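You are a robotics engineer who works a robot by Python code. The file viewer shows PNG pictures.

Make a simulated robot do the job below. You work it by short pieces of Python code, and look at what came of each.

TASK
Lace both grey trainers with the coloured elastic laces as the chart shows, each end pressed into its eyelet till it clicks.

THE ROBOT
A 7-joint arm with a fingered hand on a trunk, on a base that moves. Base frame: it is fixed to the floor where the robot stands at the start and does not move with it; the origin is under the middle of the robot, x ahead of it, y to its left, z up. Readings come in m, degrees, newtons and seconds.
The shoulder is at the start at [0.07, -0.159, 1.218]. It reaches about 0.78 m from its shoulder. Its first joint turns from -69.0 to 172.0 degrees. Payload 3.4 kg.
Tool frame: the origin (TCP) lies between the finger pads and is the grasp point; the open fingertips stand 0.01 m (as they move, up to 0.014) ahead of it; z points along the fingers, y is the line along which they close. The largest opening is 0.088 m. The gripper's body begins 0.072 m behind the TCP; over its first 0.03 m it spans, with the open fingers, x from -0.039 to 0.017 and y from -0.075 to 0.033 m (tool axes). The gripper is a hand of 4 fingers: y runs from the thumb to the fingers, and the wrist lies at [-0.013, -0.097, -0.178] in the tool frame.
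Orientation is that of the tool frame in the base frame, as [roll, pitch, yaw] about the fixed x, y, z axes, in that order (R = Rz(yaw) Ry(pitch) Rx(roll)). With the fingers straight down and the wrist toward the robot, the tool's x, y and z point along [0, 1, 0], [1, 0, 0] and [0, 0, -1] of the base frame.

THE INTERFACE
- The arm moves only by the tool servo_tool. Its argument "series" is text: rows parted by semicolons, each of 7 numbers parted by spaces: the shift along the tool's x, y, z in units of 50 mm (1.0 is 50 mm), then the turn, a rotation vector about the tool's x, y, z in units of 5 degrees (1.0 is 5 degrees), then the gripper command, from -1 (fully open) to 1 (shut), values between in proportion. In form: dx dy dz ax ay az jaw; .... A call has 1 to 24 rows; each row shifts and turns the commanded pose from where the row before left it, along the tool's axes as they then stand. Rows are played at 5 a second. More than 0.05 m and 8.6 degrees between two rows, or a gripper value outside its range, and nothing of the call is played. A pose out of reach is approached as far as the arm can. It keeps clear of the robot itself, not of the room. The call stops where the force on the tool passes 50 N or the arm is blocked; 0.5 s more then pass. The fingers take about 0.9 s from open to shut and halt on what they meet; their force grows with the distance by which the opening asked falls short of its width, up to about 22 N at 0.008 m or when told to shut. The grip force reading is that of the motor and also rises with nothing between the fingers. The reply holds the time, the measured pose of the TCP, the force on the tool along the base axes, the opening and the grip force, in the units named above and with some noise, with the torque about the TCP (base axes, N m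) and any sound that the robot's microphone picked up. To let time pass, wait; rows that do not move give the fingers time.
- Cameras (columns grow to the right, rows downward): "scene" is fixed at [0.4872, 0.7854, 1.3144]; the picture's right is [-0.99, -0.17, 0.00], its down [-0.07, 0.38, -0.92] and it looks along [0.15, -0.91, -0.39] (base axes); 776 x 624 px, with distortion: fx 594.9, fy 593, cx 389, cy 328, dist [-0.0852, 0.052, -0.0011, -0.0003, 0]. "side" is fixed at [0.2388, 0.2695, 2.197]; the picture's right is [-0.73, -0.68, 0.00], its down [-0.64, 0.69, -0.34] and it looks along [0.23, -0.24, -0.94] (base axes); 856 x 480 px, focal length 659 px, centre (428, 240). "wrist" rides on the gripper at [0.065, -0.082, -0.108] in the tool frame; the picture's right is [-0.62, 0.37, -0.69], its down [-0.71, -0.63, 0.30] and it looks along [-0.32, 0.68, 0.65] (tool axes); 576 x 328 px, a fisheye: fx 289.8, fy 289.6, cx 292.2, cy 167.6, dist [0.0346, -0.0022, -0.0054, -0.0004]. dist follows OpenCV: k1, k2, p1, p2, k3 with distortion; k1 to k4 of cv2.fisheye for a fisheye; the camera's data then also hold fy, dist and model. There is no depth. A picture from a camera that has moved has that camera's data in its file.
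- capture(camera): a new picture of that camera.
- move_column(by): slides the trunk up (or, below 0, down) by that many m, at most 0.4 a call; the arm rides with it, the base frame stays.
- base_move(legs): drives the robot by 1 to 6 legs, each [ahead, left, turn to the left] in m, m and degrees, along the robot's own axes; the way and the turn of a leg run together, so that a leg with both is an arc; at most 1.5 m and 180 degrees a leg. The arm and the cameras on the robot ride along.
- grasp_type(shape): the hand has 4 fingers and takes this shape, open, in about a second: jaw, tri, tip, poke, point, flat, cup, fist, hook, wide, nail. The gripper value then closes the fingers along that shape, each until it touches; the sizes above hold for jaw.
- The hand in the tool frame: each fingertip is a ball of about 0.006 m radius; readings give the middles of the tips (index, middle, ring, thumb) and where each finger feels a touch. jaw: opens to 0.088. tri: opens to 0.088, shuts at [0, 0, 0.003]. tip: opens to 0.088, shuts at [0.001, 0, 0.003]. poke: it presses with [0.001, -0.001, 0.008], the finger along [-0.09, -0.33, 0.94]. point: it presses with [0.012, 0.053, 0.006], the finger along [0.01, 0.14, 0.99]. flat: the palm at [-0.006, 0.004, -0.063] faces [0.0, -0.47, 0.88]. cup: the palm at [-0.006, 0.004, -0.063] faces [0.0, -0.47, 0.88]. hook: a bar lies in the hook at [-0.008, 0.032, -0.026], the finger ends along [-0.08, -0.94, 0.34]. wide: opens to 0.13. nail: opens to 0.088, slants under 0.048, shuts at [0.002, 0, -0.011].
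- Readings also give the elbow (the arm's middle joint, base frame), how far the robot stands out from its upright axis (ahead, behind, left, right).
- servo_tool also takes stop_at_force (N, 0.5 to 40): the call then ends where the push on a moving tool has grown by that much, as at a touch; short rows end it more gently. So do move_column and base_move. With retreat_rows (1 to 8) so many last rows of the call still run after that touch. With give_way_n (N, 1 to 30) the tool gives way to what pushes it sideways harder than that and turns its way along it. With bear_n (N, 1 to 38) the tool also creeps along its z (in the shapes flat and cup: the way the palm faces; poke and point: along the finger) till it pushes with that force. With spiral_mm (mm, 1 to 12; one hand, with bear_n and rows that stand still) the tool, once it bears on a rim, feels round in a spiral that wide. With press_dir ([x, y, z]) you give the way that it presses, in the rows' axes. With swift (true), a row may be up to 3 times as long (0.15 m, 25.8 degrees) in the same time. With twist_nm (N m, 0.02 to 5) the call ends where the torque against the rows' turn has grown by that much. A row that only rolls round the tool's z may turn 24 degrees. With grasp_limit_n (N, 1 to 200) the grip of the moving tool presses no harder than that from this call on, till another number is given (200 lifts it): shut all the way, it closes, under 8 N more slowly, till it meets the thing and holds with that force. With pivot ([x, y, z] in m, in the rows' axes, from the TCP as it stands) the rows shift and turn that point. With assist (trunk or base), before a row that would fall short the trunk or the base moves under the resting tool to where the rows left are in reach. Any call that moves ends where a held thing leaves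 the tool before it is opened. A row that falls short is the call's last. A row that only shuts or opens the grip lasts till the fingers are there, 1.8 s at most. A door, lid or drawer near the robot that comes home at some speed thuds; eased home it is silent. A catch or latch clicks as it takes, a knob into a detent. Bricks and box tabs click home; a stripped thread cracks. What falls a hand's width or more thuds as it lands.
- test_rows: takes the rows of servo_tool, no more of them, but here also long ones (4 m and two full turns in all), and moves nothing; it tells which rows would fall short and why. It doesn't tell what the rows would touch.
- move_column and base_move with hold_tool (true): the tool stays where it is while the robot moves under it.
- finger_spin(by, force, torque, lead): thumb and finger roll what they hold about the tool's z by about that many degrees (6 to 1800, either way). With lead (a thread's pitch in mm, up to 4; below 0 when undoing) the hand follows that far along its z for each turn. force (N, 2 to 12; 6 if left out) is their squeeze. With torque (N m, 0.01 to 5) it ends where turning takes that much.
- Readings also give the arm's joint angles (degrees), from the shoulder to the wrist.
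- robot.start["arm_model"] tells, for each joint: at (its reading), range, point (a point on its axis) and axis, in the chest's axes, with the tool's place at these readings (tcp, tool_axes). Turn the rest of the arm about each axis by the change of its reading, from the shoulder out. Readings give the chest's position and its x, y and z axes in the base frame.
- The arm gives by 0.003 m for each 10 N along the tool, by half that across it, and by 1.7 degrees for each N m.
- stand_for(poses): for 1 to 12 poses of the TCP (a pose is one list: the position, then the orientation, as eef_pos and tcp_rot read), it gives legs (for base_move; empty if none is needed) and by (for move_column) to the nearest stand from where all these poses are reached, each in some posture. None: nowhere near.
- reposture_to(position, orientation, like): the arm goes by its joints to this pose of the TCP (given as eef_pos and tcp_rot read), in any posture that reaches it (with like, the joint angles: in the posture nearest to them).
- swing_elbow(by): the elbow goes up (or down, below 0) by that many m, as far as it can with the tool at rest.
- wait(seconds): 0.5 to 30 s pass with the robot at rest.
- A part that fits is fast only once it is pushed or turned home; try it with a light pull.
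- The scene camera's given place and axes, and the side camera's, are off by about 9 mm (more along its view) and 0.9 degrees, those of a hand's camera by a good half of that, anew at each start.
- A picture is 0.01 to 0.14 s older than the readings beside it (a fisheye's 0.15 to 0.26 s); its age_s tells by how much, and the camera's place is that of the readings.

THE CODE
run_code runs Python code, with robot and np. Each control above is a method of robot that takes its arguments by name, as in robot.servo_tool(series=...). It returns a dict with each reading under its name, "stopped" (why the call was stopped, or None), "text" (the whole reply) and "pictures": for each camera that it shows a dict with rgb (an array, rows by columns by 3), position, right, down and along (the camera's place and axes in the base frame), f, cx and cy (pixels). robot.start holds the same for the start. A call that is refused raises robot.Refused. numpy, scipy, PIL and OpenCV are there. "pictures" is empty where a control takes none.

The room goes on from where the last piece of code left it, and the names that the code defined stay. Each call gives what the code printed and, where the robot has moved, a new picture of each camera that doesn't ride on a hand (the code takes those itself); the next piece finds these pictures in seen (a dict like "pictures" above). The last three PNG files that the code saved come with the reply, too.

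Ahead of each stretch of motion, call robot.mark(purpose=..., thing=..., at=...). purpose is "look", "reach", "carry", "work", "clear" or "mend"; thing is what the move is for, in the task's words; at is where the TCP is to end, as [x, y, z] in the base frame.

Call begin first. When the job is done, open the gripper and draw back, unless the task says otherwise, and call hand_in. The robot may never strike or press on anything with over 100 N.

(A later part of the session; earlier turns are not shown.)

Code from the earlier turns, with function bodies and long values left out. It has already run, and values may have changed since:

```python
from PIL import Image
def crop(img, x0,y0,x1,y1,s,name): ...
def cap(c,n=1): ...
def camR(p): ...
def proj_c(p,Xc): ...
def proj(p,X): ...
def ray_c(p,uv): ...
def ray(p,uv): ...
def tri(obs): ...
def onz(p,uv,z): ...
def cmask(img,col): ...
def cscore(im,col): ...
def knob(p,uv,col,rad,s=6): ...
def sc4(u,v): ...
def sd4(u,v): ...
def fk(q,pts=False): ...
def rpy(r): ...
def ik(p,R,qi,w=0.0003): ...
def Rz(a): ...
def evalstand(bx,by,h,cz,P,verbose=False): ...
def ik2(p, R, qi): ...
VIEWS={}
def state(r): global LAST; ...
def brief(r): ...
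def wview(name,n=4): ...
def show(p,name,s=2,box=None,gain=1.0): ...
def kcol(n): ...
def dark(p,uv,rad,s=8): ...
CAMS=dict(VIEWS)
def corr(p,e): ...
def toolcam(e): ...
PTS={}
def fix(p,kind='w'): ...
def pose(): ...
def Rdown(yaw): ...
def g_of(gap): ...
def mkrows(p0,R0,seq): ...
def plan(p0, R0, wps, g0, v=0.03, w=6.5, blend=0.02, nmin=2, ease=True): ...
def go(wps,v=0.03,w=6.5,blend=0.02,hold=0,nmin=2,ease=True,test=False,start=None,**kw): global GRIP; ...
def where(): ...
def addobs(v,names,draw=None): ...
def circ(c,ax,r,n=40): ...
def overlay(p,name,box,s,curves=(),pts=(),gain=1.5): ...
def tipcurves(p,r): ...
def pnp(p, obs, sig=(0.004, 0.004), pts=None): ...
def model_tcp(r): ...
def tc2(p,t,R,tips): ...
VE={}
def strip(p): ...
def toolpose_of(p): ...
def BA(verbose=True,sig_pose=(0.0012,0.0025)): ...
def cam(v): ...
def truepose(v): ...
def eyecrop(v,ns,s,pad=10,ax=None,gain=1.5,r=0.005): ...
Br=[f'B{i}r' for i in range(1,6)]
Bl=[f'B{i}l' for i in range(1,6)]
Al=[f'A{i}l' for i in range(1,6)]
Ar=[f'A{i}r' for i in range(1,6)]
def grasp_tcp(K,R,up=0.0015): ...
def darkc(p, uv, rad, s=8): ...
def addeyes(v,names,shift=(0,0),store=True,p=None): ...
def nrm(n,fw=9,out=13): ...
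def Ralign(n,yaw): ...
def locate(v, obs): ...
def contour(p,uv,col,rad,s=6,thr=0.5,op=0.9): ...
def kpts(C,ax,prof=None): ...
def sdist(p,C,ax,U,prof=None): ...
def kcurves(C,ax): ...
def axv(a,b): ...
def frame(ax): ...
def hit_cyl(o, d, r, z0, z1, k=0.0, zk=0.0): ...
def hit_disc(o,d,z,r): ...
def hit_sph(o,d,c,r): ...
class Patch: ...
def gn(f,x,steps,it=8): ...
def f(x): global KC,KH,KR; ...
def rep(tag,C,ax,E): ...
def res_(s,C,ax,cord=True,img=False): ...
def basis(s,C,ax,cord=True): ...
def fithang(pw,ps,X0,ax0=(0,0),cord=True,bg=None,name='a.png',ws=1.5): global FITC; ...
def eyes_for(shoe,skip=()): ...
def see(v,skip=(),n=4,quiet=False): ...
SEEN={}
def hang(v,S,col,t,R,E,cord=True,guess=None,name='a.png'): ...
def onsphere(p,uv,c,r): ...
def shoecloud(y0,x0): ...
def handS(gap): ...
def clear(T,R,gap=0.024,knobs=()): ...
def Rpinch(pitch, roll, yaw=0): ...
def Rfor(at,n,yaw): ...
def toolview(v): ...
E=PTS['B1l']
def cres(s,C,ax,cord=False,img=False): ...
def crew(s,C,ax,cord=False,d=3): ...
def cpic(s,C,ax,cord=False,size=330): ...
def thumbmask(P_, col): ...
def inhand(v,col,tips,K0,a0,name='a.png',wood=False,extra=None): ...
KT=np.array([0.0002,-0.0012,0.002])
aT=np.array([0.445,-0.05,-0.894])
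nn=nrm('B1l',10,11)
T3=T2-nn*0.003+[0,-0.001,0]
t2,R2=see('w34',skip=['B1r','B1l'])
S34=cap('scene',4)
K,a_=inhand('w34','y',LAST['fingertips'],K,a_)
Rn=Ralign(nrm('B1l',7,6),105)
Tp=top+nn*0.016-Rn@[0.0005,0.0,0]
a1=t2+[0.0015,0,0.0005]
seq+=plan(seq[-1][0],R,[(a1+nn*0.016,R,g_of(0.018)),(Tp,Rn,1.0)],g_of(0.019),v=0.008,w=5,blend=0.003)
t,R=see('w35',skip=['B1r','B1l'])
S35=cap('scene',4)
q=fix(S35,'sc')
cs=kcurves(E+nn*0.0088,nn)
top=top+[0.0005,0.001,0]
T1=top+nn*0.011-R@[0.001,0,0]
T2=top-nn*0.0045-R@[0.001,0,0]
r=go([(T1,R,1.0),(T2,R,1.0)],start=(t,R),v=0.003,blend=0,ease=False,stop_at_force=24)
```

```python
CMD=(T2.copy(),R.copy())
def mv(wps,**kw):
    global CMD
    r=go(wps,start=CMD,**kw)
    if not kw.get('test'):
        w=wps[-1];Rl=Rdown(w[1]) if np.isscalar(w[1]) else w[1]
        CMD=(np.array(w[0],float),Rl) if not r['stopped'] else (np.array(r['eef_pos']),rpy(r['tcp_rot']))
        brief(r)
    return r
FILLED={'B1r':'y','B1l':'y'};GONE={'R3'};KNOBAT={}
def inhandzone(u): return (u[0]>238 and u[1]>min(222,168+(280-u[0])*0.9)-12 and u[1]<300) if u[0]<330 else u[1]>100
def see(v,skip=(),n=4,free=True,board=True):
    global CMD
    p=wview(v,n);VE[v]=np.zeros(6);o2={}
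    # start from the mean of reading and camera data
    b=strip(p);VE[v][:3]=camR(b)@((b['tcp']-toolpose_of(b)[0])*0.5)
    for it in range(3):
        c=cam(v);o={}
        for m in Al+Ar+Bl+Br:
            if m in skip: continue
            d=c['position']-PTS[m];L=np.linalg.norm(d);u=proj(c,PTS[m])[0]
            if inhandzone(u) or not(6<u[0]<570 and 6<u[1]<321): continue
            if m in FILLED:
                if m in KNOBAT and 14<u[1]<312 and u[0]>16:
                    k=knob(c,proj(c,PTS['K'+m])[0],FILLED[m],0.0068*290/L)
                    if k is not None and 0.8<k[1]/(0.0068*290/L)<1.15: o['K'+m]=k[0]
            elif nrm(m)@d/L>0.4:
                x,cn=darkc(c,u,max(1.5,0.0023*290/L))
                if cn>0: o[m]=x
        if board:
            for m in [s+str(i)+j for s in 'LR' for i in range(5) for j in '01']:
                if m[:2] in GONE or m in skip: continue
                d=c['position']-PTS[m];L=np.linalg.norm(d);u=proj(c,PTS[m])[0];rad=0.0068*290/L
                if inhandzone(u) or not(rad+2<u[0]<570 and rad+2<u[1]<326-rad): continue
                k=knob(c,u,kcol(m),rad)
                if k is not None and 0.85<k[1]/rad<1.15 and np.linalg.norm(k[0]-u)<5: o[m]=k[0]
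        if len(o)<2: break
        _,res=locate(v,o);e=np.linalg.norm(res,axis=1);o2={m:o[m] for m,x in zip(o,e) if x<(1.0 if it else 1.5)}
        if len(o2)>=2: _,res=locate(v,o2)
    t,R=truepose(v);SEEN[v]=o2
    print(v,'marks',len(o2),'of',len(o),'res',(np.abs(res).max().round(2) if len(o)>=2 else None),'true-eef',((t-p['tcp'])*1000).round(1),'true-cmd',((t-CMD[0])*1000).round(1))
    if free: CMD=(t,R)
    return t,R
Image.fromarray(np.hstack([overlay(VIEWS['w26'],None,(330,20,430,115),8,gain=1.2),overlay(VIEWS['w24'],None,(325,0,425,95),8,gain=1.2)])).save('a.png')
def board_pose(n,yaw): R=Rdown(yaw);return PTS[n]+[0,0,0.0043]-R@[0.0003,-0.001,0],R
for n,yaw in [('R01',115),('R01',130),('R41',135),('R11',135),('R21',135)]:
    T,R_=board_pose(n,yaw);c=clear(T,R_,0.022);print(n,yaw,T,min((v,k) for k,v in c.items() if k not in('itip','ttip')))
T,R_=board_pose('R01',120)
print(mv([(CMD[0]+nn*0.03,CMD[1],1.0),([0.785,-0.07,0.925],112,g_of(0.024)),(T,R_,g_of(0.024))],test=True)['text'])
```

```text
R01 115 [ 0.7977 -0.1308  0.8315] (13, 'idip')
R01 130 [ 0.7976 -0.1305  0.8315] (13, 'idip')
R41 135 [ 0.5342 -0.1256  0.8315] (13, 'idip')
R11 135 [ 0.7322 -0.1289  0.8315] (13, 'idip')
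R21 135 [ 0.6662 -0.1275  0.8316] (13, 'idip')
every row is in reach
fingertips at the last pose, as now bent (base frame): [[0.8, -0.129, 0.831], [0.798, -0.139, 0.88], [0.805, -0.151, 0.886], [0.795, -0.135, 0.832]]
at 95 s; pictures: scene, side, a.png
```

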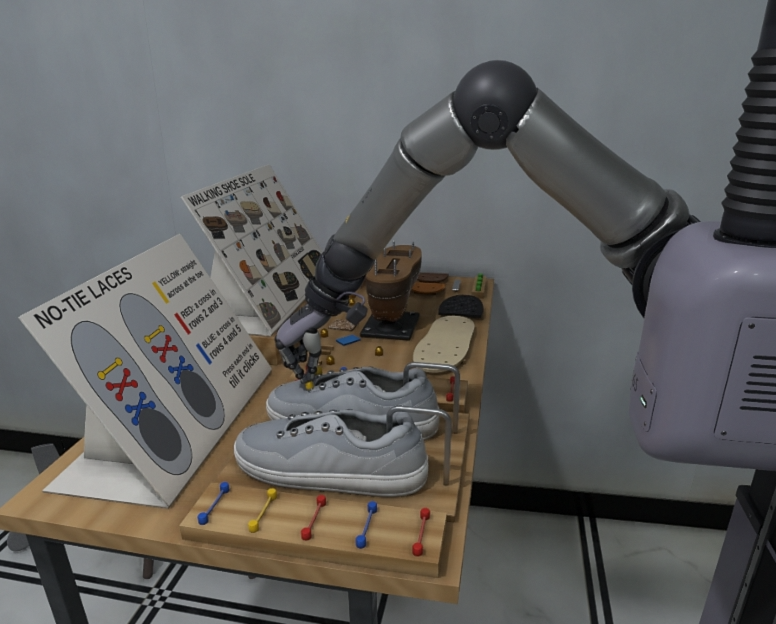

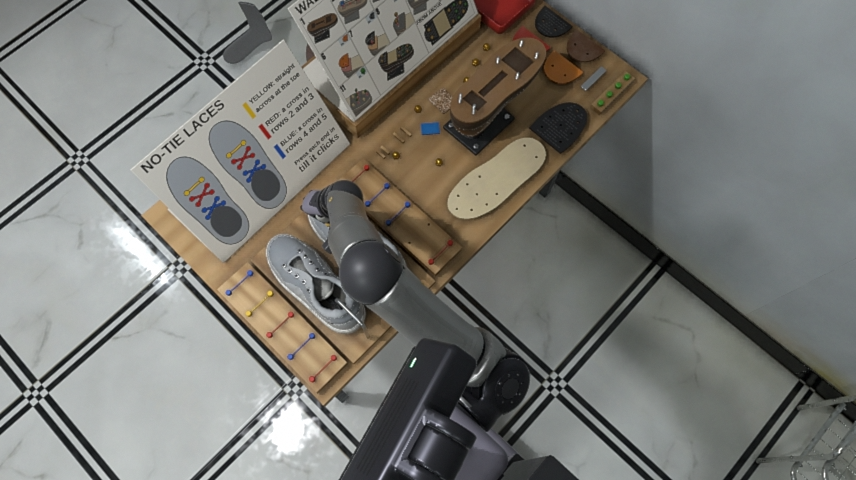

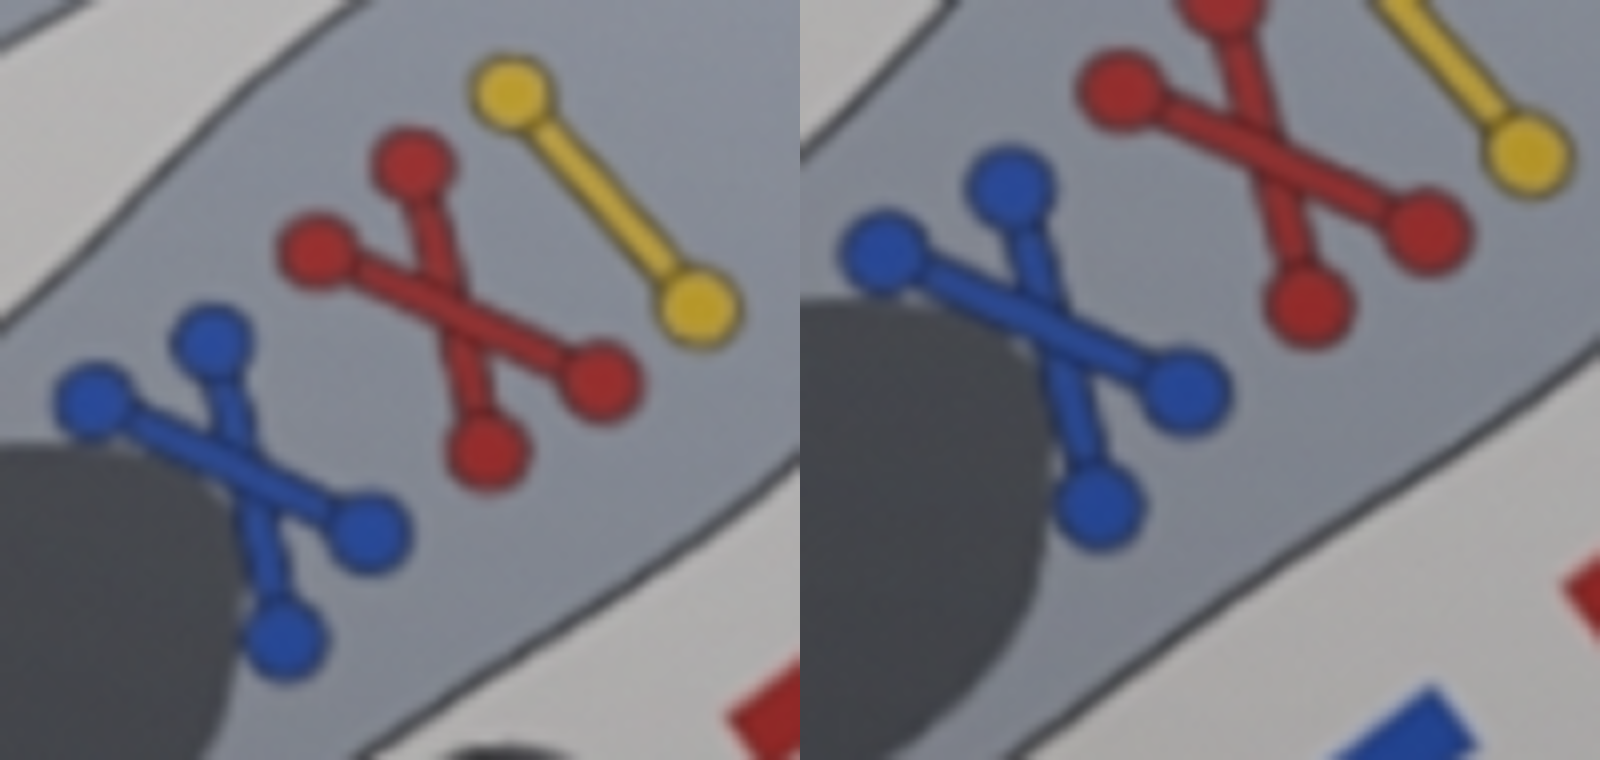

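```python
def pregrasp(n,yaw,via,v):
    T,R=board_pose(n,yaw);robot.mark(purpose='reach',thing={'r':'red','b':'blue','y':'yellow'}[kcol(n)]+' lace',at=T.tolist())
    mv(via+[(T+[0,0,0.045],R,g_of(0.024)),(T+[0,0,0.02],R,g_of(0.024))],v=0.026,blend=0.018)
    t,R=see(v);p=cam(v);u=proj(p,PTS[n])[0];k=knob(p,u,kcol(n),0.0068*290/np.linalg.norm(PTS[n]-p['position']))
    X=onz(p,k[0],PTS[n][2]);print('knob seen vs map',((X-PTS[n])*1000).round(1),k[1])
    return X
def pick(n,X,yaw,v):
    R=Rdown(yaw);T=X+[0,0,0.0043]-R@[0.0003,-0.001,0]
    r=mv([(T,R,g_of(0.022))],v=0.007)
    r=mv([(T,R,1.0)],nmin=1,grasp_limit_n=6);print(r['fingertips']);GONE.add(n[:2]);wview(v,3);return r
X=pregrasp('R01',122,[(CMD[0]+nn*0.026,CMD[1],1.0),([0.78,-0.06,0.925],114,g_of(0.024))],'r0a')
show(VIEWS['r0a'],'a.png',2,gain=1.3)
```

```text
{'stopped': None, 'clock': 97.4, 'eef_pos': [0.7979, -0.1308, 0.8536], 'tcp_rot': [-179.8, 0.1, 121.6], 'wrist_force': [-0.3, -0.1, -0.3], 'finger_gap': 0.024, 'finger_force': 0.1, 'joint angles': [109.5, 22.3, -23.9, 54.7, -115.0, 52.1, 80.5]}
   >> joints allow a turn about the tool's z of: [60.0, -20.0]
r0a marks 3 of 3 res 0.31 true-eef [ 0.6 -0.1  0.2] true-cmd [ 0.8 -0.3  2.3]
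knob seen vs map [-0.   0.1  0. ] 11.54
at 97 s; pictures: scene, side, a.png
```

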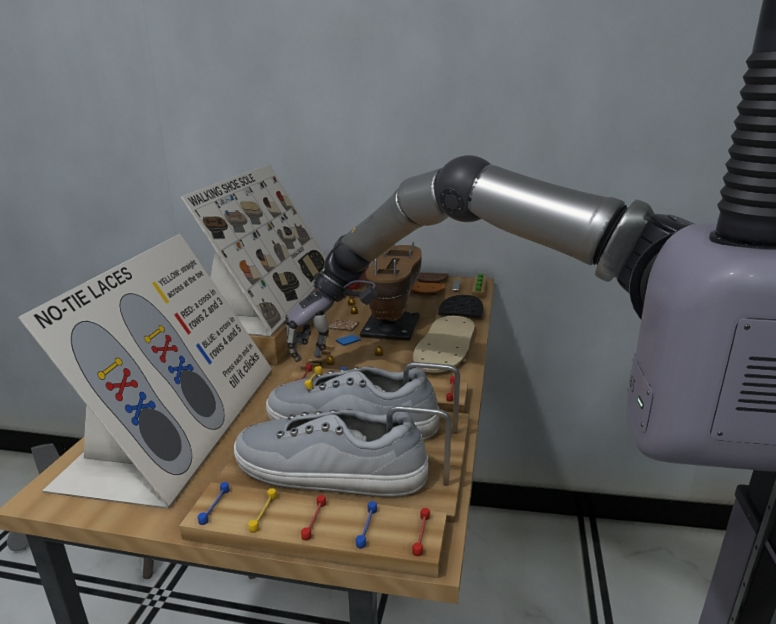

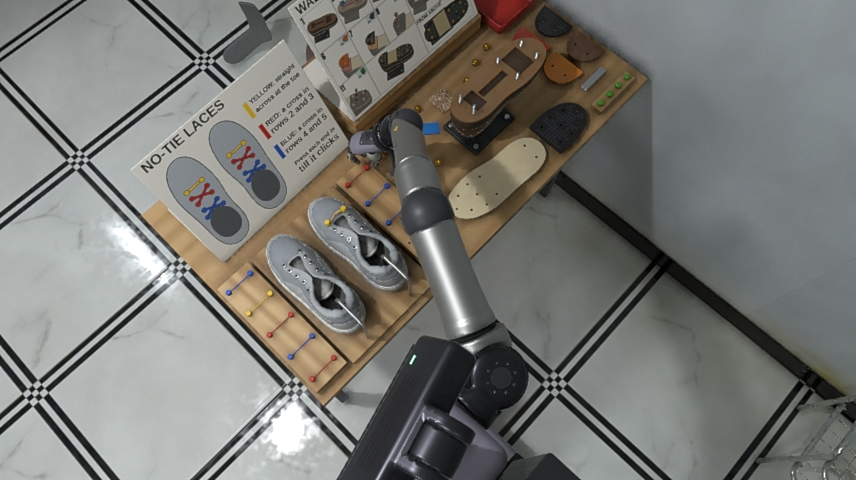

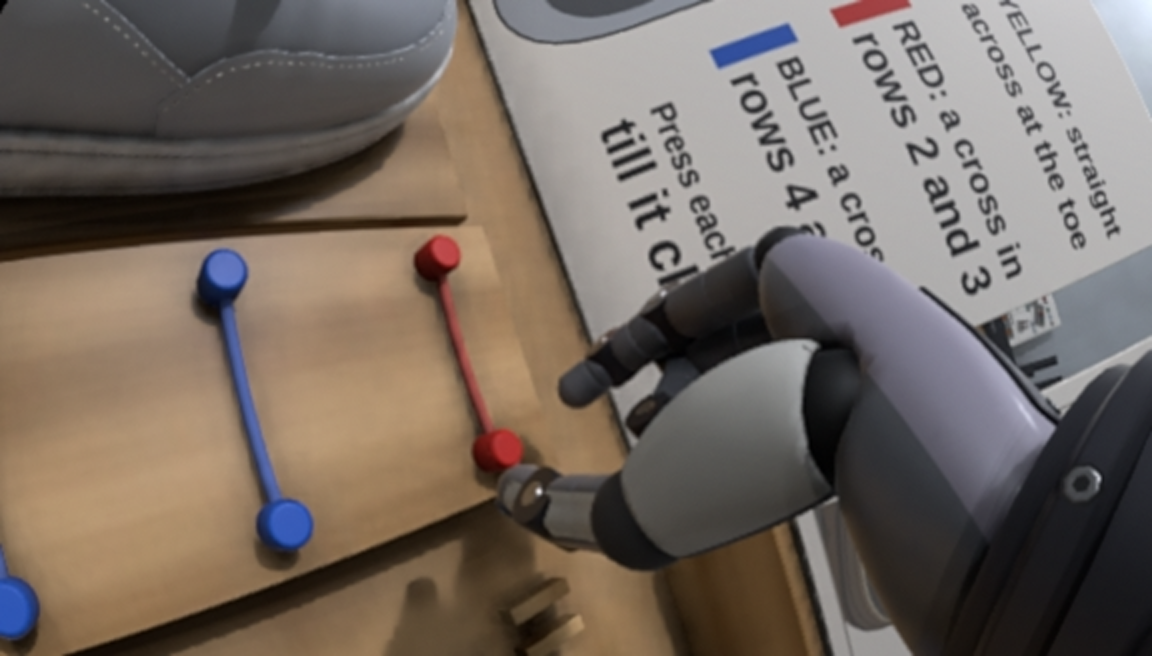

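```python
NAME={'r':'red lace','b':'blue lace','y':'yellow lace'}
def nax(e): return nrm(e,8,11)
def carry1(n,e,yaw,v):
    global KT,aT
    col=kcol(n);E=PTS[e];a=nax(e);Ri=Ralign(a,yaw);sg=1 if n[2]=='1' else -1;so=-1 if e[2]=='r' else 1
    KT=np.array([0.0003,-0.001,0.0045]);aT=np.array([0,0,-1.]);Tg=E+a*0.021-Ri@KT;T,R=CMD
    robot.mark(purpose='carry',thing=NAME[col],at=Tg.tolist())
    z=max(0.918,Tg[2]);out=np.array([E[0]+0.002,E[1]+so*0.05,z])
    wps=[(T+[0,sg*0.002,0.016],R,None),(T+[0,sg*0.03,0.055],R,None),(np.r_[T[0]*0.8+0.2*E[0],T[1]+sg*0.04,0.918],R,None),(out,Ri,None),(Tg,Ri,None)]
    r=mv(wps,v=0.016,w=5,blend=0.012,hold=1);print(r['fingertips']);return r
def check(e,col,v,K0=None,a0=None,box=None):
    global KT,aT
    E=PTS[e];t,R=see(v,skip=[e]);S=cap('scene',4);CAMS['s_'+v]=S
    KT,aT=inhand(v,col,LAST['fingertips'],KT if K0 is None else K0,aT if a0 is None else a0,name=None)
    a=R@aT;K=t+R@KT;print('centre rel eyelet',((K-E)*1000).round(1),'tip',((K-a*0.014-E)*1000).round(1),'lean',np.degrees(np.arctan(a[:2]/a[2])).round(0))
    p=cam(v);q=fix(S,'sc');cs=kcurves(K,a)+[circ(E,nax(e),0.0023)];u=proj(q,E)[0];b=(int(u[0])-20,int(u[1])-24,int(u[0])+20,int(u[1])+9)
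    top=np.hstack([overlay(p,None,(240,185,305,240),8,gain=1.6),overlay(p,None,(240,185,305,240),8,cs,gain=1.6)])
    bot=np.hstack([overlay(q,None,b,13),overlay(q,None,b,13,cs)])
    Image.fromarray(np.vstack([top,bot])).save('a.png');show(VIEWS[v],'b.png',2,(0,60,400,328),gain=1.3)
    return t,R
pick('R01',X,122,'r0b');carry1('R01','B3r',135,'r0c')
```

```text
{'stopped': None, 'clock': 98.4, 'eef_pos': [0.7984, -0.131, 0.8325], 'tcp_rot': [180.0, 0.2, 122.0], 'wrist_force': [1.1, -0.9, 1.5], 'finger_gap': 0.0238, 'finger_force': 0.1, 'joint angles': [105.9, 23.0, -22.7, 52.4, -113.9, 51.7, 79.1]}
   >> touch: [[0.0032, 0.018, 0.0096], -, -, -] | joints allow a turn about the tool's z of: [60.0, -20.0]
{'stopped': None, 'clock': 99.8, 'eef_pos': [0.7986, -0.1316, 0.8334], 'tcp_rot': [179.7, 0.3, 122.5], 'wrist_force': [1.1, 0.9, 3.4], 'finger_gap': 0.007, 'finger_force': 6.5, 'joint angles': [105.9, 23.1, -22.4, 52.4, -113.7, 51.7, 78.4]}
   >> mean force: [0.95, -0.03, 3.66] | touch: [[0.0005, 0.0067, 0.0063], -, -, [0.001, -0.0069, 0.0027]] | joints allow a turn about the tool's z of: [60.0, -20.0]
[[0.0015, 0.0093, 0.0029], [-0.0074, -0.0027, -0.0423], [-0.0204, -0.0053, -0.0491], [0.0001, -0.0109, 0.0026]]
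{'stopped': None, 'clock': 104.3, 'eef_pos': [0.7027, -0.0122, 0.918], 'tcp_rot': [177.7, -12.9, 135.4], 'wrist_force': [-0.4, -0.4, 0.0], 'finger_gap': 0.0064, 'finger_force': 2.9, 'joint angles': [133.0, 14.7, -23.7, 89.5, -119.2, 59.5, 71.5]}
   >> touch: [[-0.0012, 0.0049, 0.0036], -, -, [-0.0004, -0.0072, 0.0036]] | joints allow a turn about the tool's z of: [70.0, -90.0]
[[0.0008, 0.008, 0.0036], [-0.0069, -0.0034, -0.0464], [-0.0208, -0.0044, -0.0513], [0.0001, -0.0123, 0.003]]
at 104 s; pictures: scene, side
```

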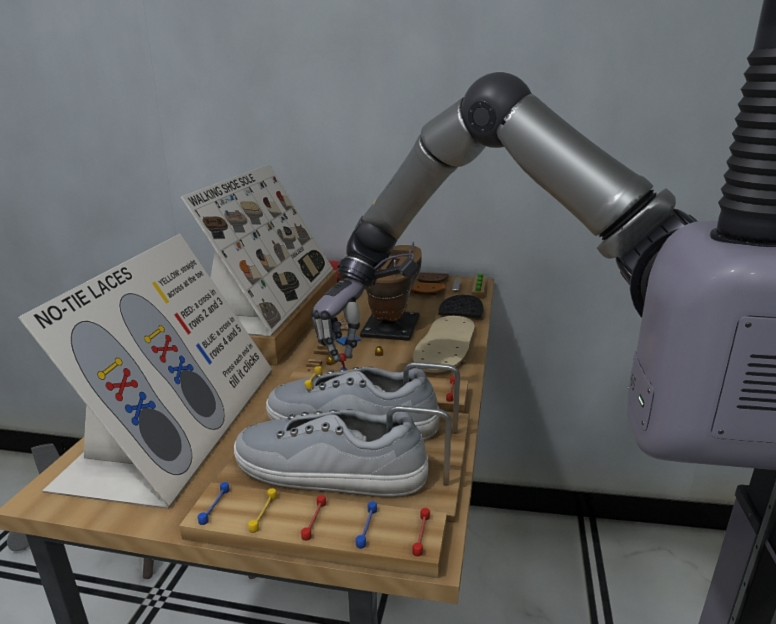

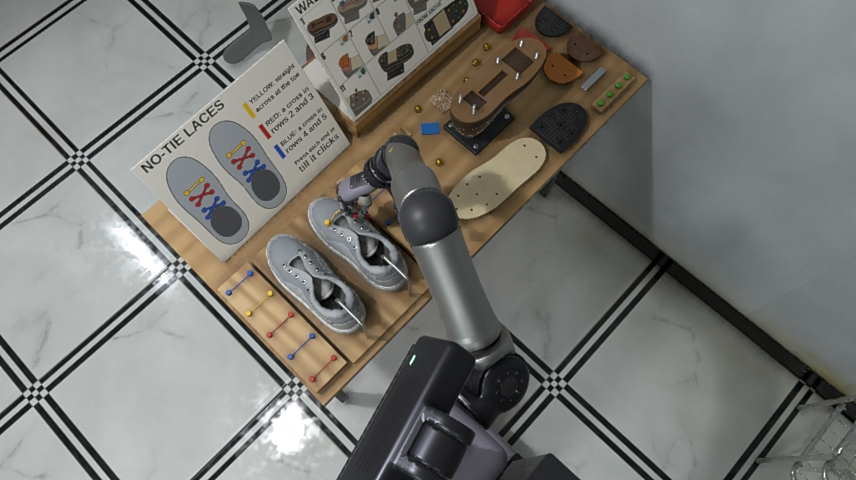

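```python
t,R=check('B3r','r','r0c')
```

```text
r0c marks 10 of 10 res 0.84 true-eef [ 0.1 -0.2 -1.1] true-cmd [-1.  -0.2 -1.8]
in hand: centre [-1.  -1.9  4.8] axis [ 0.05  0.04 -1.  ] tip [-1.7 -2.6 18.8] cost 53.7
centre rel eyelet [ 2.1 -5.7 18. ] tip [ 0.3 -4.1  4.2] lean [ 8. -7.]
at 104 s; pictures: a.png, b.png
```

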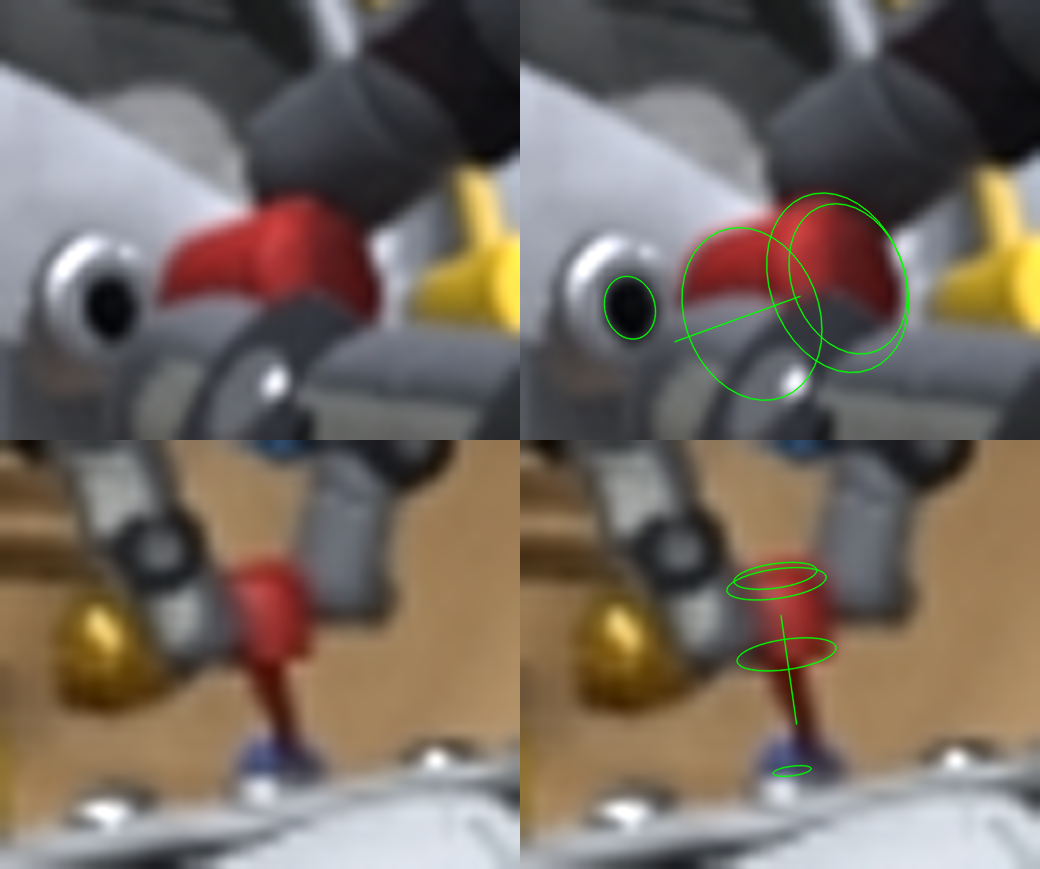

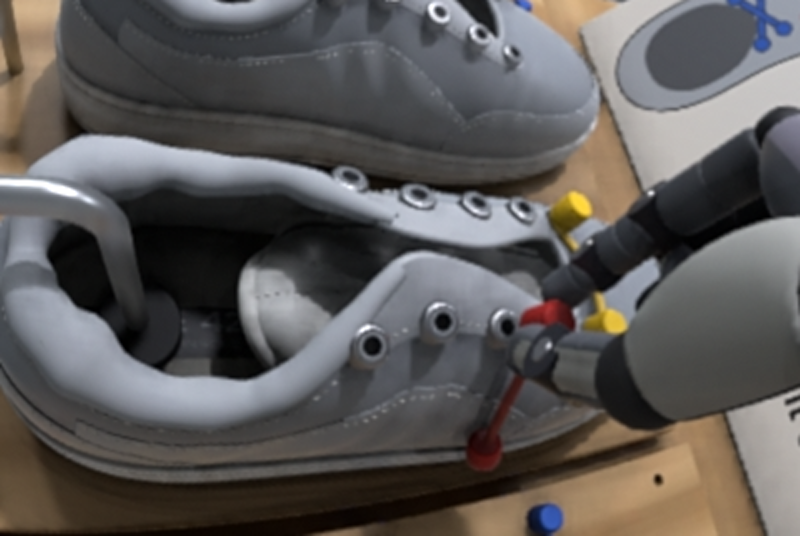

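```python
t,R=check('B3r','r','r0d')
S=cap('scene',2);show(S,'c.png',2,(150,150,650,450))
```

```text
r0d marks 10 of 10 res 0.85 true-eef [ 0.1 -0.2 -1.1] true-cmd [-0. -0.  0.]
in hand: centre [-1.  -1.9  4.8] axis [ 0.05  0.04 -1.  ] tip [-1.7 -2.6 18.8] cost 54.1
centre rel eyelet [ 2.1 -5.7 18. ] tip [ 0.3 -4.1  4.2] lean [ 8. -7.]
at 104 s; pictures: a.png, b.png, c.png
```

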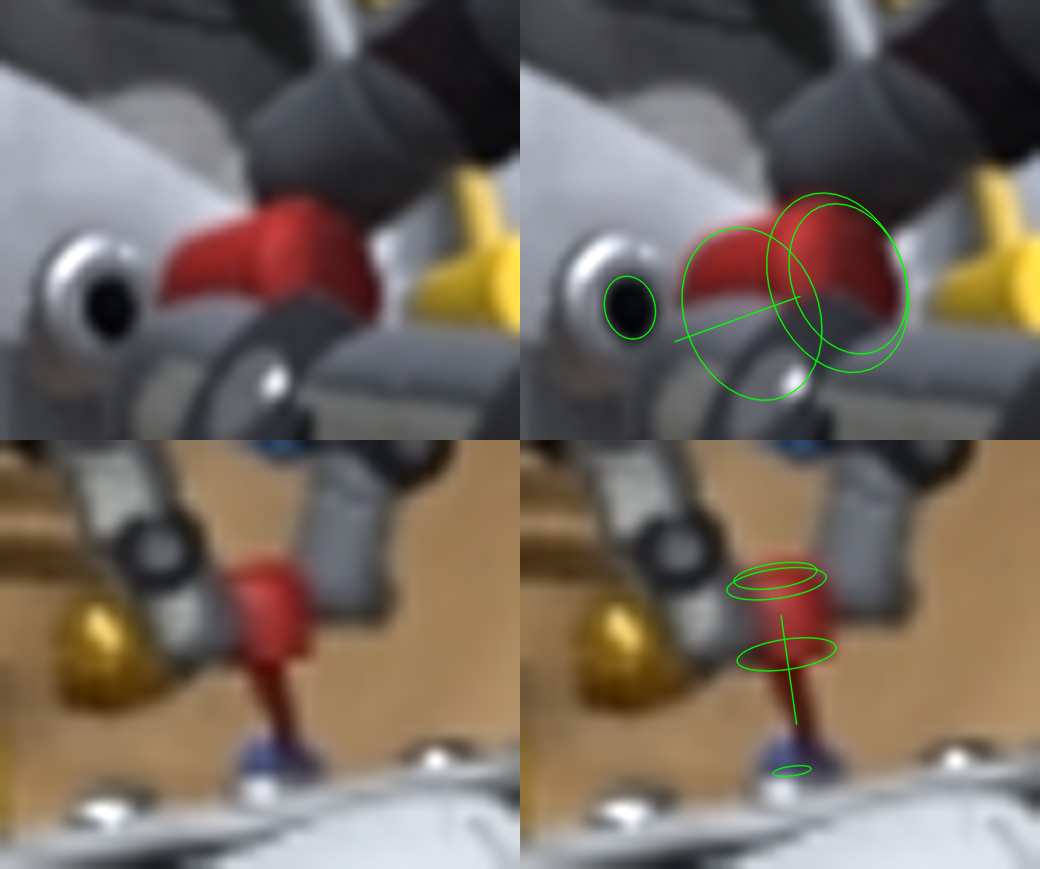

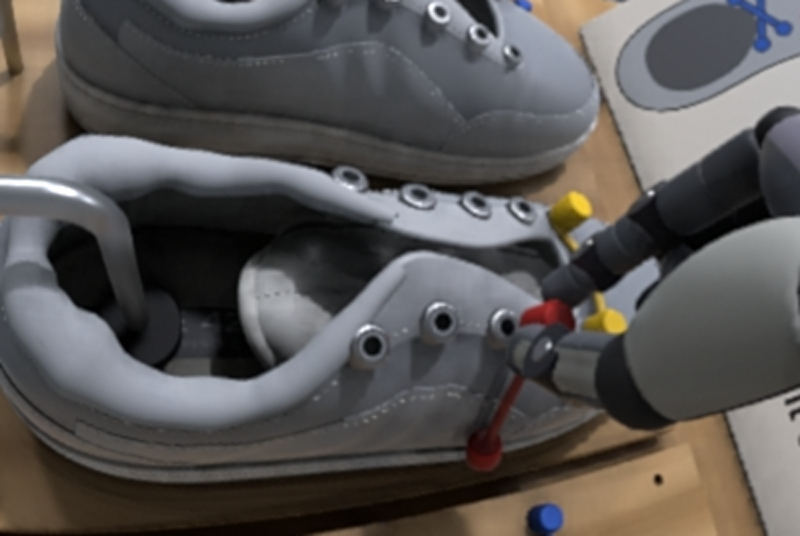

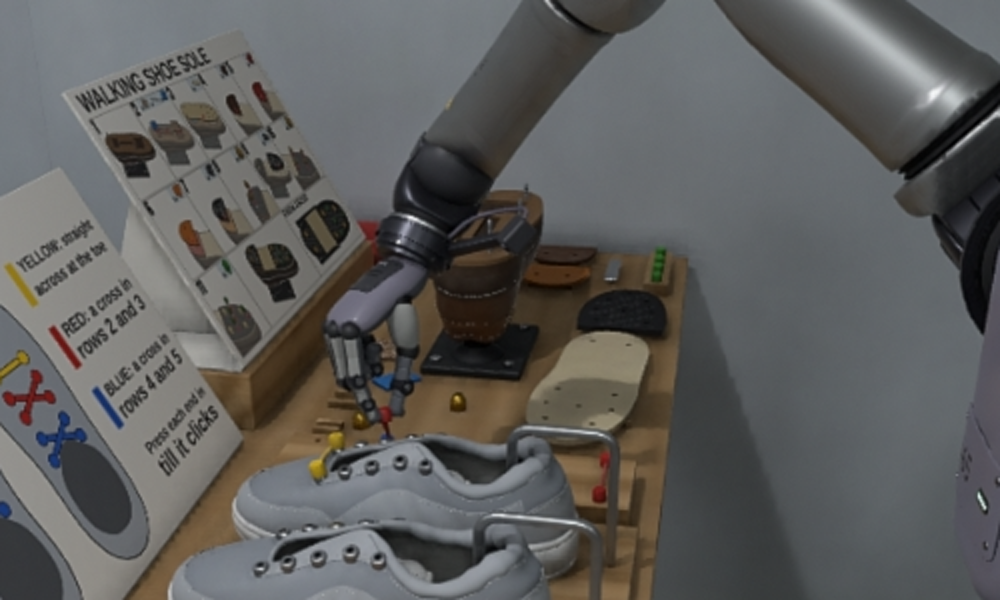

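```python
def seat(e,col,deep=0.008,R=None,f=6,h0=0.003):
    E=PTS[e];n=nax(e);R=CMD[1] if R is None else R;tipT=KT-aT*0.014
    T=lambda h:E+n*h-R@tipT
    robot.mark(purpose='work',thing=NAME[col],at=T(-deep).tolist())
    mv([(T(h0),R,None)],v=0.003)
    r=mv([(T(-deep),R,None)],v=0.003,blend=0,ease=False,stop_at_force=f)
    print('tip by reading',((np.array(r['eef_pos'])+R@tipT-E)*1000).round(1),r['fingertips'])
    return r
def check2(e,col,v):
    global KT,aT
    E=PTS[e];t,R=see(v,skip=[e],free=False);S=cap('scene',4);CAMS['s_'+v]=S
    KT,aT=inhand(v,col,LAST['fingertips'],KT,aT,name=None)
    a=R@aT;K=t+R@KT;print('centre rel eyelet',((K-E)*1000).round(1),'along',round((K-E)@nax(e)*1000,1),'tip',((K-a*0.014-E)*1000).round(1),'lean',np.degrees(np.arctan(a[:2]/a[2])).round(0))
    p=cam(v);q=fix(S,'sc');cs=kcurves(K,a)+[circ(E,nax(e),0.0023)];u=proj(q,E)[0];b=(int(u[0])-20,int(u[1])-24,int(u[0])+20,int(u[1])+9)
    top=np.hstack([overlay(p,None,(240,185,305,240),8,gain=1.6),overlay(p,None,(240,185,305,240),8,cs,gain=1.6)])
    bot=np.hstack([overlay(q,None,b,13),overlay(q,None,b,13,cs)])
    Image.fromarray(np.vstack([top,bot])).save('a.png');show(VIEWS[v],'b.png',2,(0,60,400,328),gain=1.3)
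    return t,R
seat('B3r','r')
t,R=check2('B3r','r','r0e')
```

```text
{'stopped': None, 'clock': 105.0, 'eef_pos': [0.7025, -0.0092, 0.9159], 'tcp_rot': [177.7, -13.0, 135.4], 'wrist_force': [0.2, -0.1, 0.1], 'finger_gap': 0.0064, 'finger_force': 2.6, 'joint angles': [132.9, 14.5, -23.4, 90.0, -118.8, 59.0, 71.2]}
   >> touch: [[-0.0009, 0.005, 0.0039], -, -, [0.0006, -0.0066, 0.0022]] | joints allow a turn about the tool's z of: [70.0, -90.0]
{'stopped': None, 'clock': 106.4, 'eef_pos': [0.7023, -0.0067, 0.9078], 'tcp_rot': [177.5, -12.9, 135.5], 'wrist_force': [-0.3, 0.0, 5.8], 'finger_gap': 0.0069, 'finger_force': 6.1, 'joint angles': [131.9, 14.8, -22.8, 90.3, -118.0, 58.2, 70.0]}
   >> touch: [[-0.0001, 0.0041, 0.003], -, -, [-0.0014, -0.0078, 0.0018]] | joints allow a turn about the tool's z of: [70.0, -100.0]
tip by reading [-0.2  1.6 -4.9] [[0.0007, 0.0081, 0.0026], [-0.0069, -0.0034, -0.0464], [-0.0208, -0.0044, -0.0513], [0.0, -0.011, 0.0021]]
r0e marks 9 of 9 res 0.54 true-eef [-0.6  0.2 -1.1] true-cmd [0.3 0.3 1.8]
in hand: centre [-1.9 -1.6  3. ] axis [ 0.18 -0.15 -0.97] tip [-4.4  0.6 16.6] cost 53.5
centre rel eyelet [ 2.1 -0.5  9.4] along 9.5 tip [ 3.6  1.8 -4.4] lean [ -6. -10.]
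at 108 s; pictures: scene, side, a.png, b.png
```

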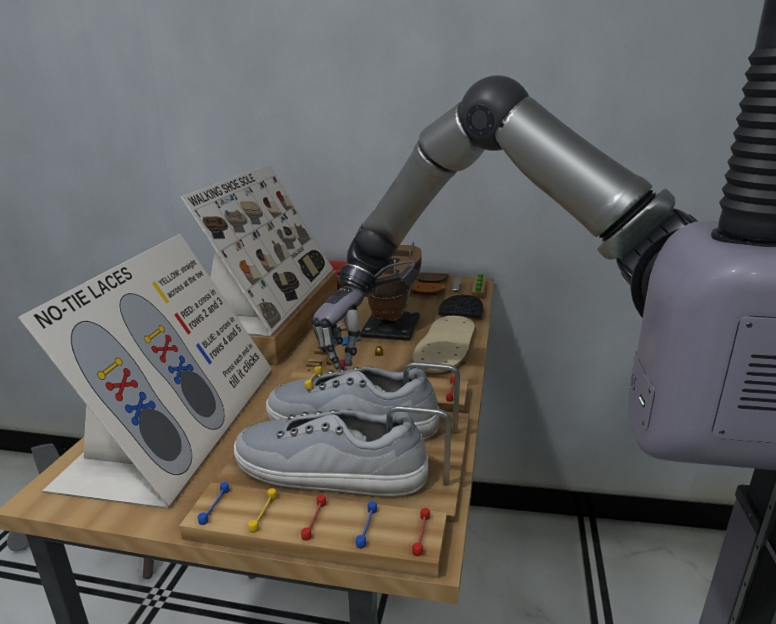

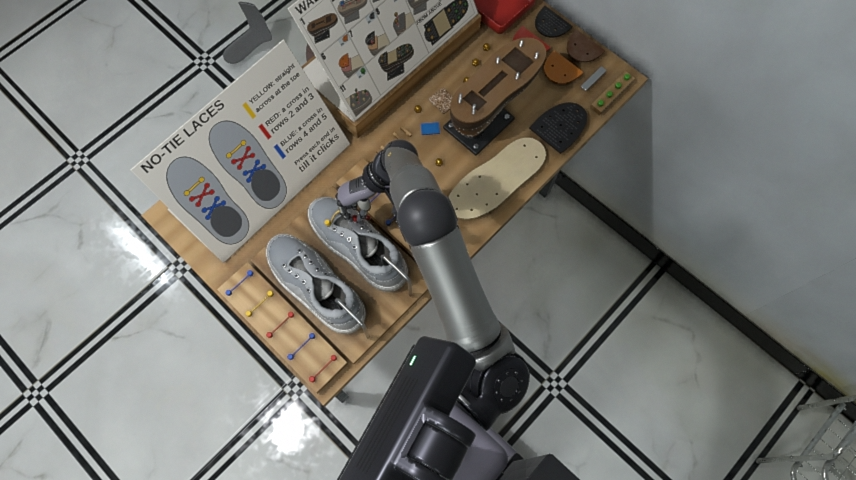

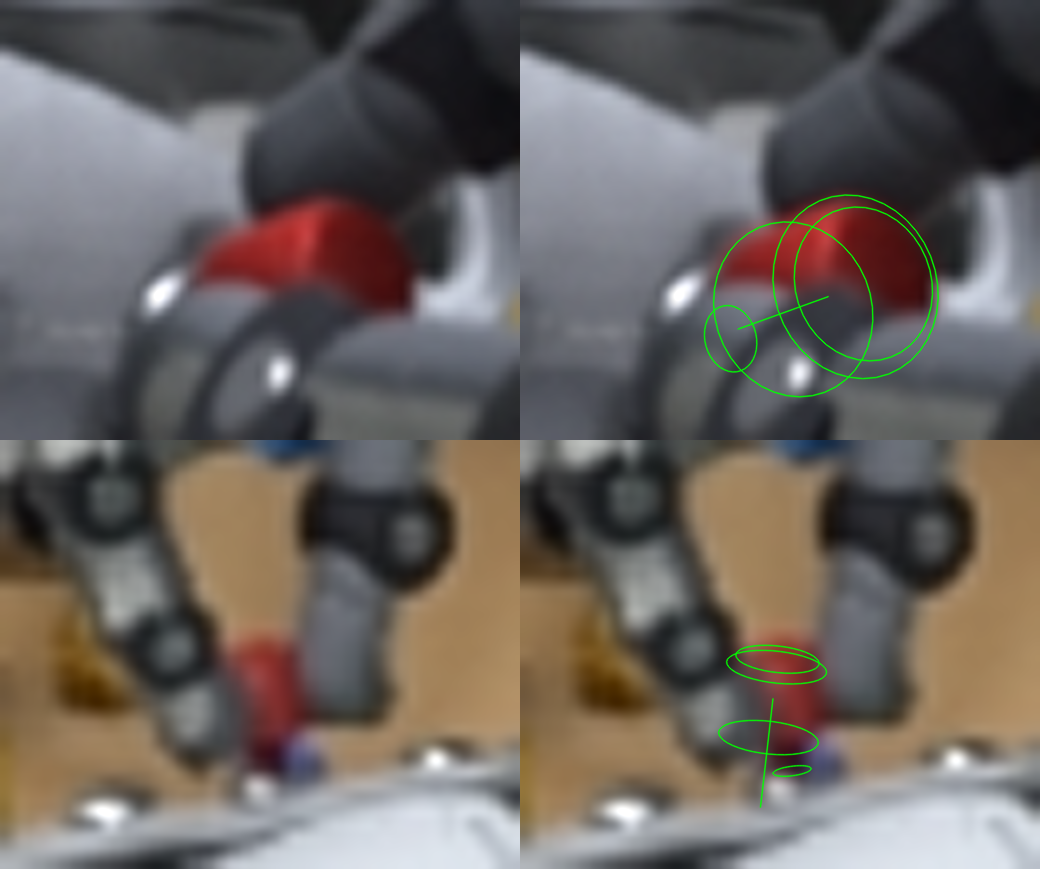

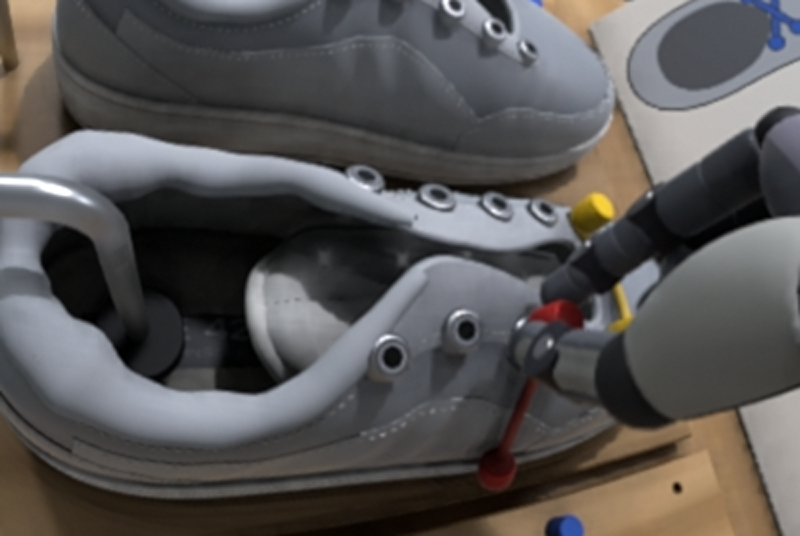

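```python
def release(e,col,gap=0.018):
    E=PTS[e];n=nax(e);T,R=CMD;Tm=np.array(LAST['eef_pos']);top=E+n*0.0138;Tp=top+n*0.014-R@[0.001,0,0]
    robot.mark(purpose='work',thing=NAME[col],at=Tp.tolist())
    T0=T+n*max(0,(Tm-T)@n-0.0008)
    mv([(T0,R,1.0)],nmin=1)
    mv([(T0+n*0.0005,R,g_of(gap))],nmin=1)
    r=mv([(T0+n*0.008,R,g_of(gap)),(Tp,R,g_of(gap*0.75))],v=0.006,blend=0.003)
    r=mv([(Tp,R,1.0)],nmin=1,grasp_limit_n=8);print(r['fingertips'])
def lookk(e,col,v):
    E=PTS[e];n=nax(e);t,R=see(v,skip=[e]);S=cap('scene',4);CAMS['s_'+v]=S
    p=cam(v);q=fix(S,'sc');K=E+n*0.0088;cs=kcurves(K,n)+[circ(E,n,0.0023)]
    u=proj(q,E)[0];b=(int(u[0])-20,int(u[1])-24,int(u[0])+20,int(u[1])+9);w=proj(p,K)[0];bw=(int(w[0])-32,int(w[1])-27,int(w[0])+33,int(w[1])+28)
    top=np.hstack([overlay(p,None,bw,8,gain=1.6),overlay(p,None,bw,8,cs,gain=1.6)])
    bot=np.hstack([overlay(q,None,b,13),overlay(q,None,b,13,cs)])
    Image.fromarray(np.vstack([top,bot])).save('a.png');show(VIEWS[v],'b.png',2,(0,60,400,328),gain=1.3)
    return t,R
release('B3r','r')
t,R=lookk('B3r','r','r0f')
```

```text
{'stopped': None, 'clock': 107.9, 'eef_pos': [0.7021, -0.0066, 0.9082], 'tcp_rot': [177.5, -12.9, 135.5], 'wrist_force': [0.4, -0.9, 2.6], 'finger_gap': 0.0046, 'finger_force': 6.1, 'joint angles': [132.0, 14.8, -22.9, 90.4, -118.0, 58.2, 70.0]}
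   >> touch: [[-0.0005, 0.0036, 0.003], -, -, [-0.0014, -0.007, 0.0025]] | joints allow a turn about the tool's z of: [70.0, -100.0]
{'stopped': None, 'clock': 109.4, 'eef_pos': [0.7027, -0.0071, 0.9075], 'tcp_rot': [177.6, -12.9, 135.5], 'wrist_force': [0.3, 0.8, -0.7], 'finger_gap': 0.0151, 'finger_force': 0.1, 'joint angles': [131.9, 14.7, -22.9, 90.3, -118.0, 58.2, 70.1]}
   >> joints allow a turn about the tool's z of: [70.0, -90.0]
{'stopped': None, 'clock': 110.7, 'eef_pos': [0.7029, -0.0134, 0.9217], 'tcp_rot': [177.6, -12.9, 135.5], 'wrist_force': [0.2, 1.0, 0.2], 'finger_gap': 0.0112, 'finger_force': 0.1, 'joint angles': [133.2, 14.3, -24.3, 89.3, -119.0, 60.2, 71.7]}
   >> joints allow a turn about the tool's z of: [70.0, -90.0]
{'stopped': None, 'clock': 111.9, 'eef_pos': [0.704, -0.0129, 0.9206], 'tcp_rot': [177.6, -12.9, 135.5], 'wrist_force': [1.3, 0.2, -0.2], 'finger_gap': 0.0, 'finger_force': 8.1, 'joint angles': [133.1, 14.3, -24.3, 89.2, -119.0, 60.2, 71.8]}
   >> mean force: [0.0, -0.14, -0.12] | joints allow a turn about the tool's z of: [70.0, -90.0]
[[0.0004, 0.0038, 0.0033], [-0.0068, -0.0025, -0.042], [-0.0206, -0.0061, -0.0486], [-0.0008, -0.005, 0.0016]]
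r0f marks 9 of 9 res 0.6 true-eef [-0.2 -0.4 -0.3] true-cmd [-0.1  0.5 -0.4]
at 112 s; pictures: scene, side, a.png, b.png
```

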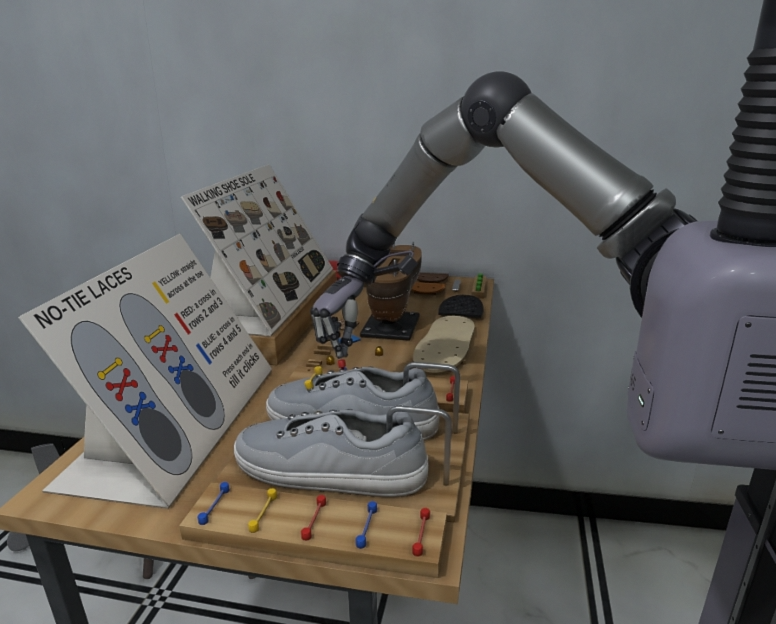

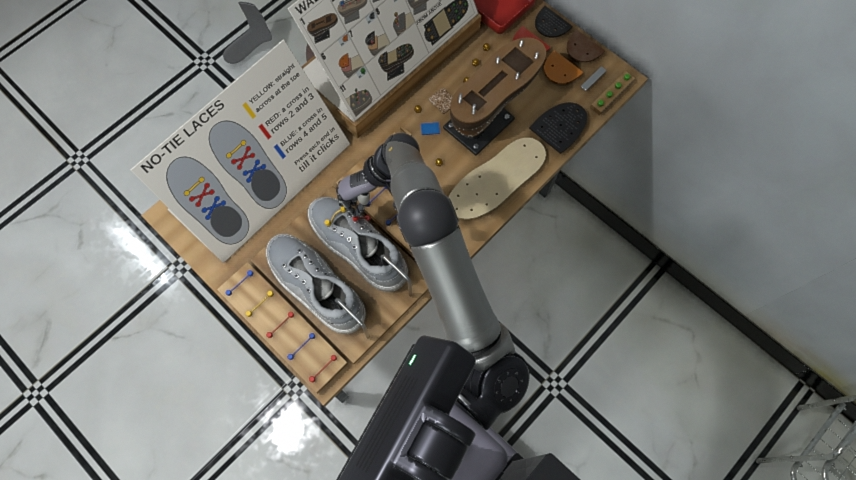

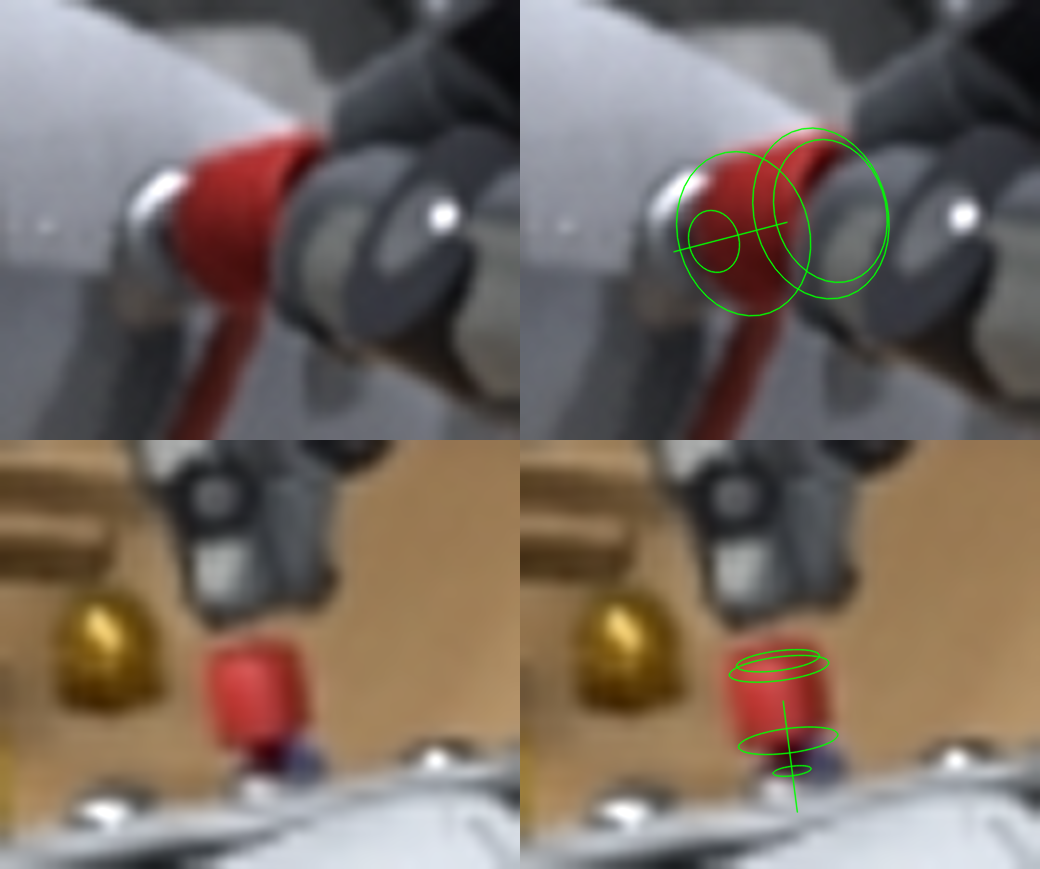

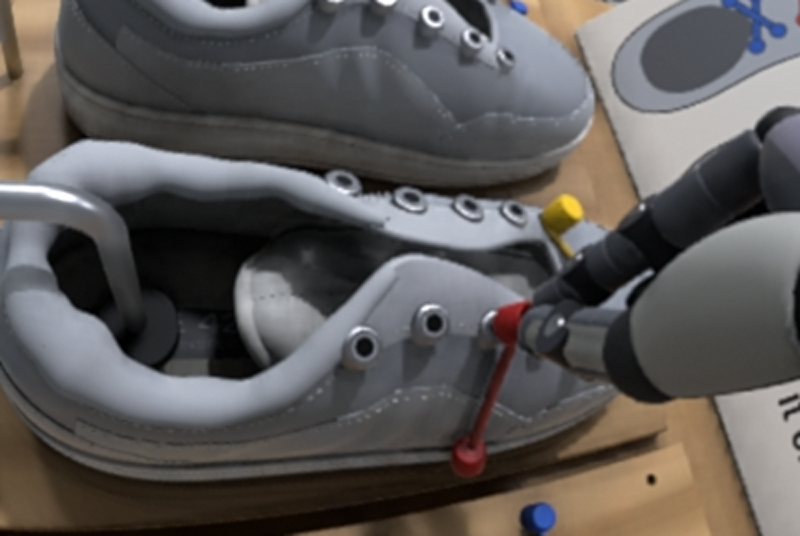

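```python
def press(e,col,d=0.0045,off=(0,0,0)):
    E=PTS[e]+np.array(off);n=nax(e);T,R=CMD;top=E+n*0.0138;o=R@[0.0005,0,0]
    robot.mark(purpose='work',thing=NAME[col],at=(top+n*0.003-o).tolist())
    r=mv([(top+n*0.011-o,R,None),(top-n*d-o,R,None)],v=0.003,blend=0,ease=False,stop_at_force=24)
    print('TCP above eyelet',round((np.array(r['eef_pos'])-E)@n*1000,1))
    if 'snap' in r['text']: FILLED[e]=col
    return r
r=press('B3r','r')
```

```text
{'stopped': "stopped in row 7: the force on the tool changed by as much as was asked; the commanded pose now lies on the row's line, as far along as the tool got", 'clock': 114.2, 'eef_pos': [0.7052, -0.0109, 0.9166], 'tcp_rot': [176.8, -12.7, 135.5], 'wrist_force': [-0.3, -2.0, 4.2], 'finger_gap': 0.0, 'finger_force': 6.9, 'joint angles': [132.5, 14.6, -23.7, 89.5, -117.6, 59.4, 70.3]}
   >> touch: [-, -, -, [0.0, -0.003, 0.0063]] | joints allow a turn about the tool's z of: [70.0, -90.0] | stopped in row 7: the force on the tool changed by as much as was asked; the commanded pose now lies on the row's line, as far along as the tool got
TCP above eyelet 23.5
at 114 s; pictures: scene, side
```

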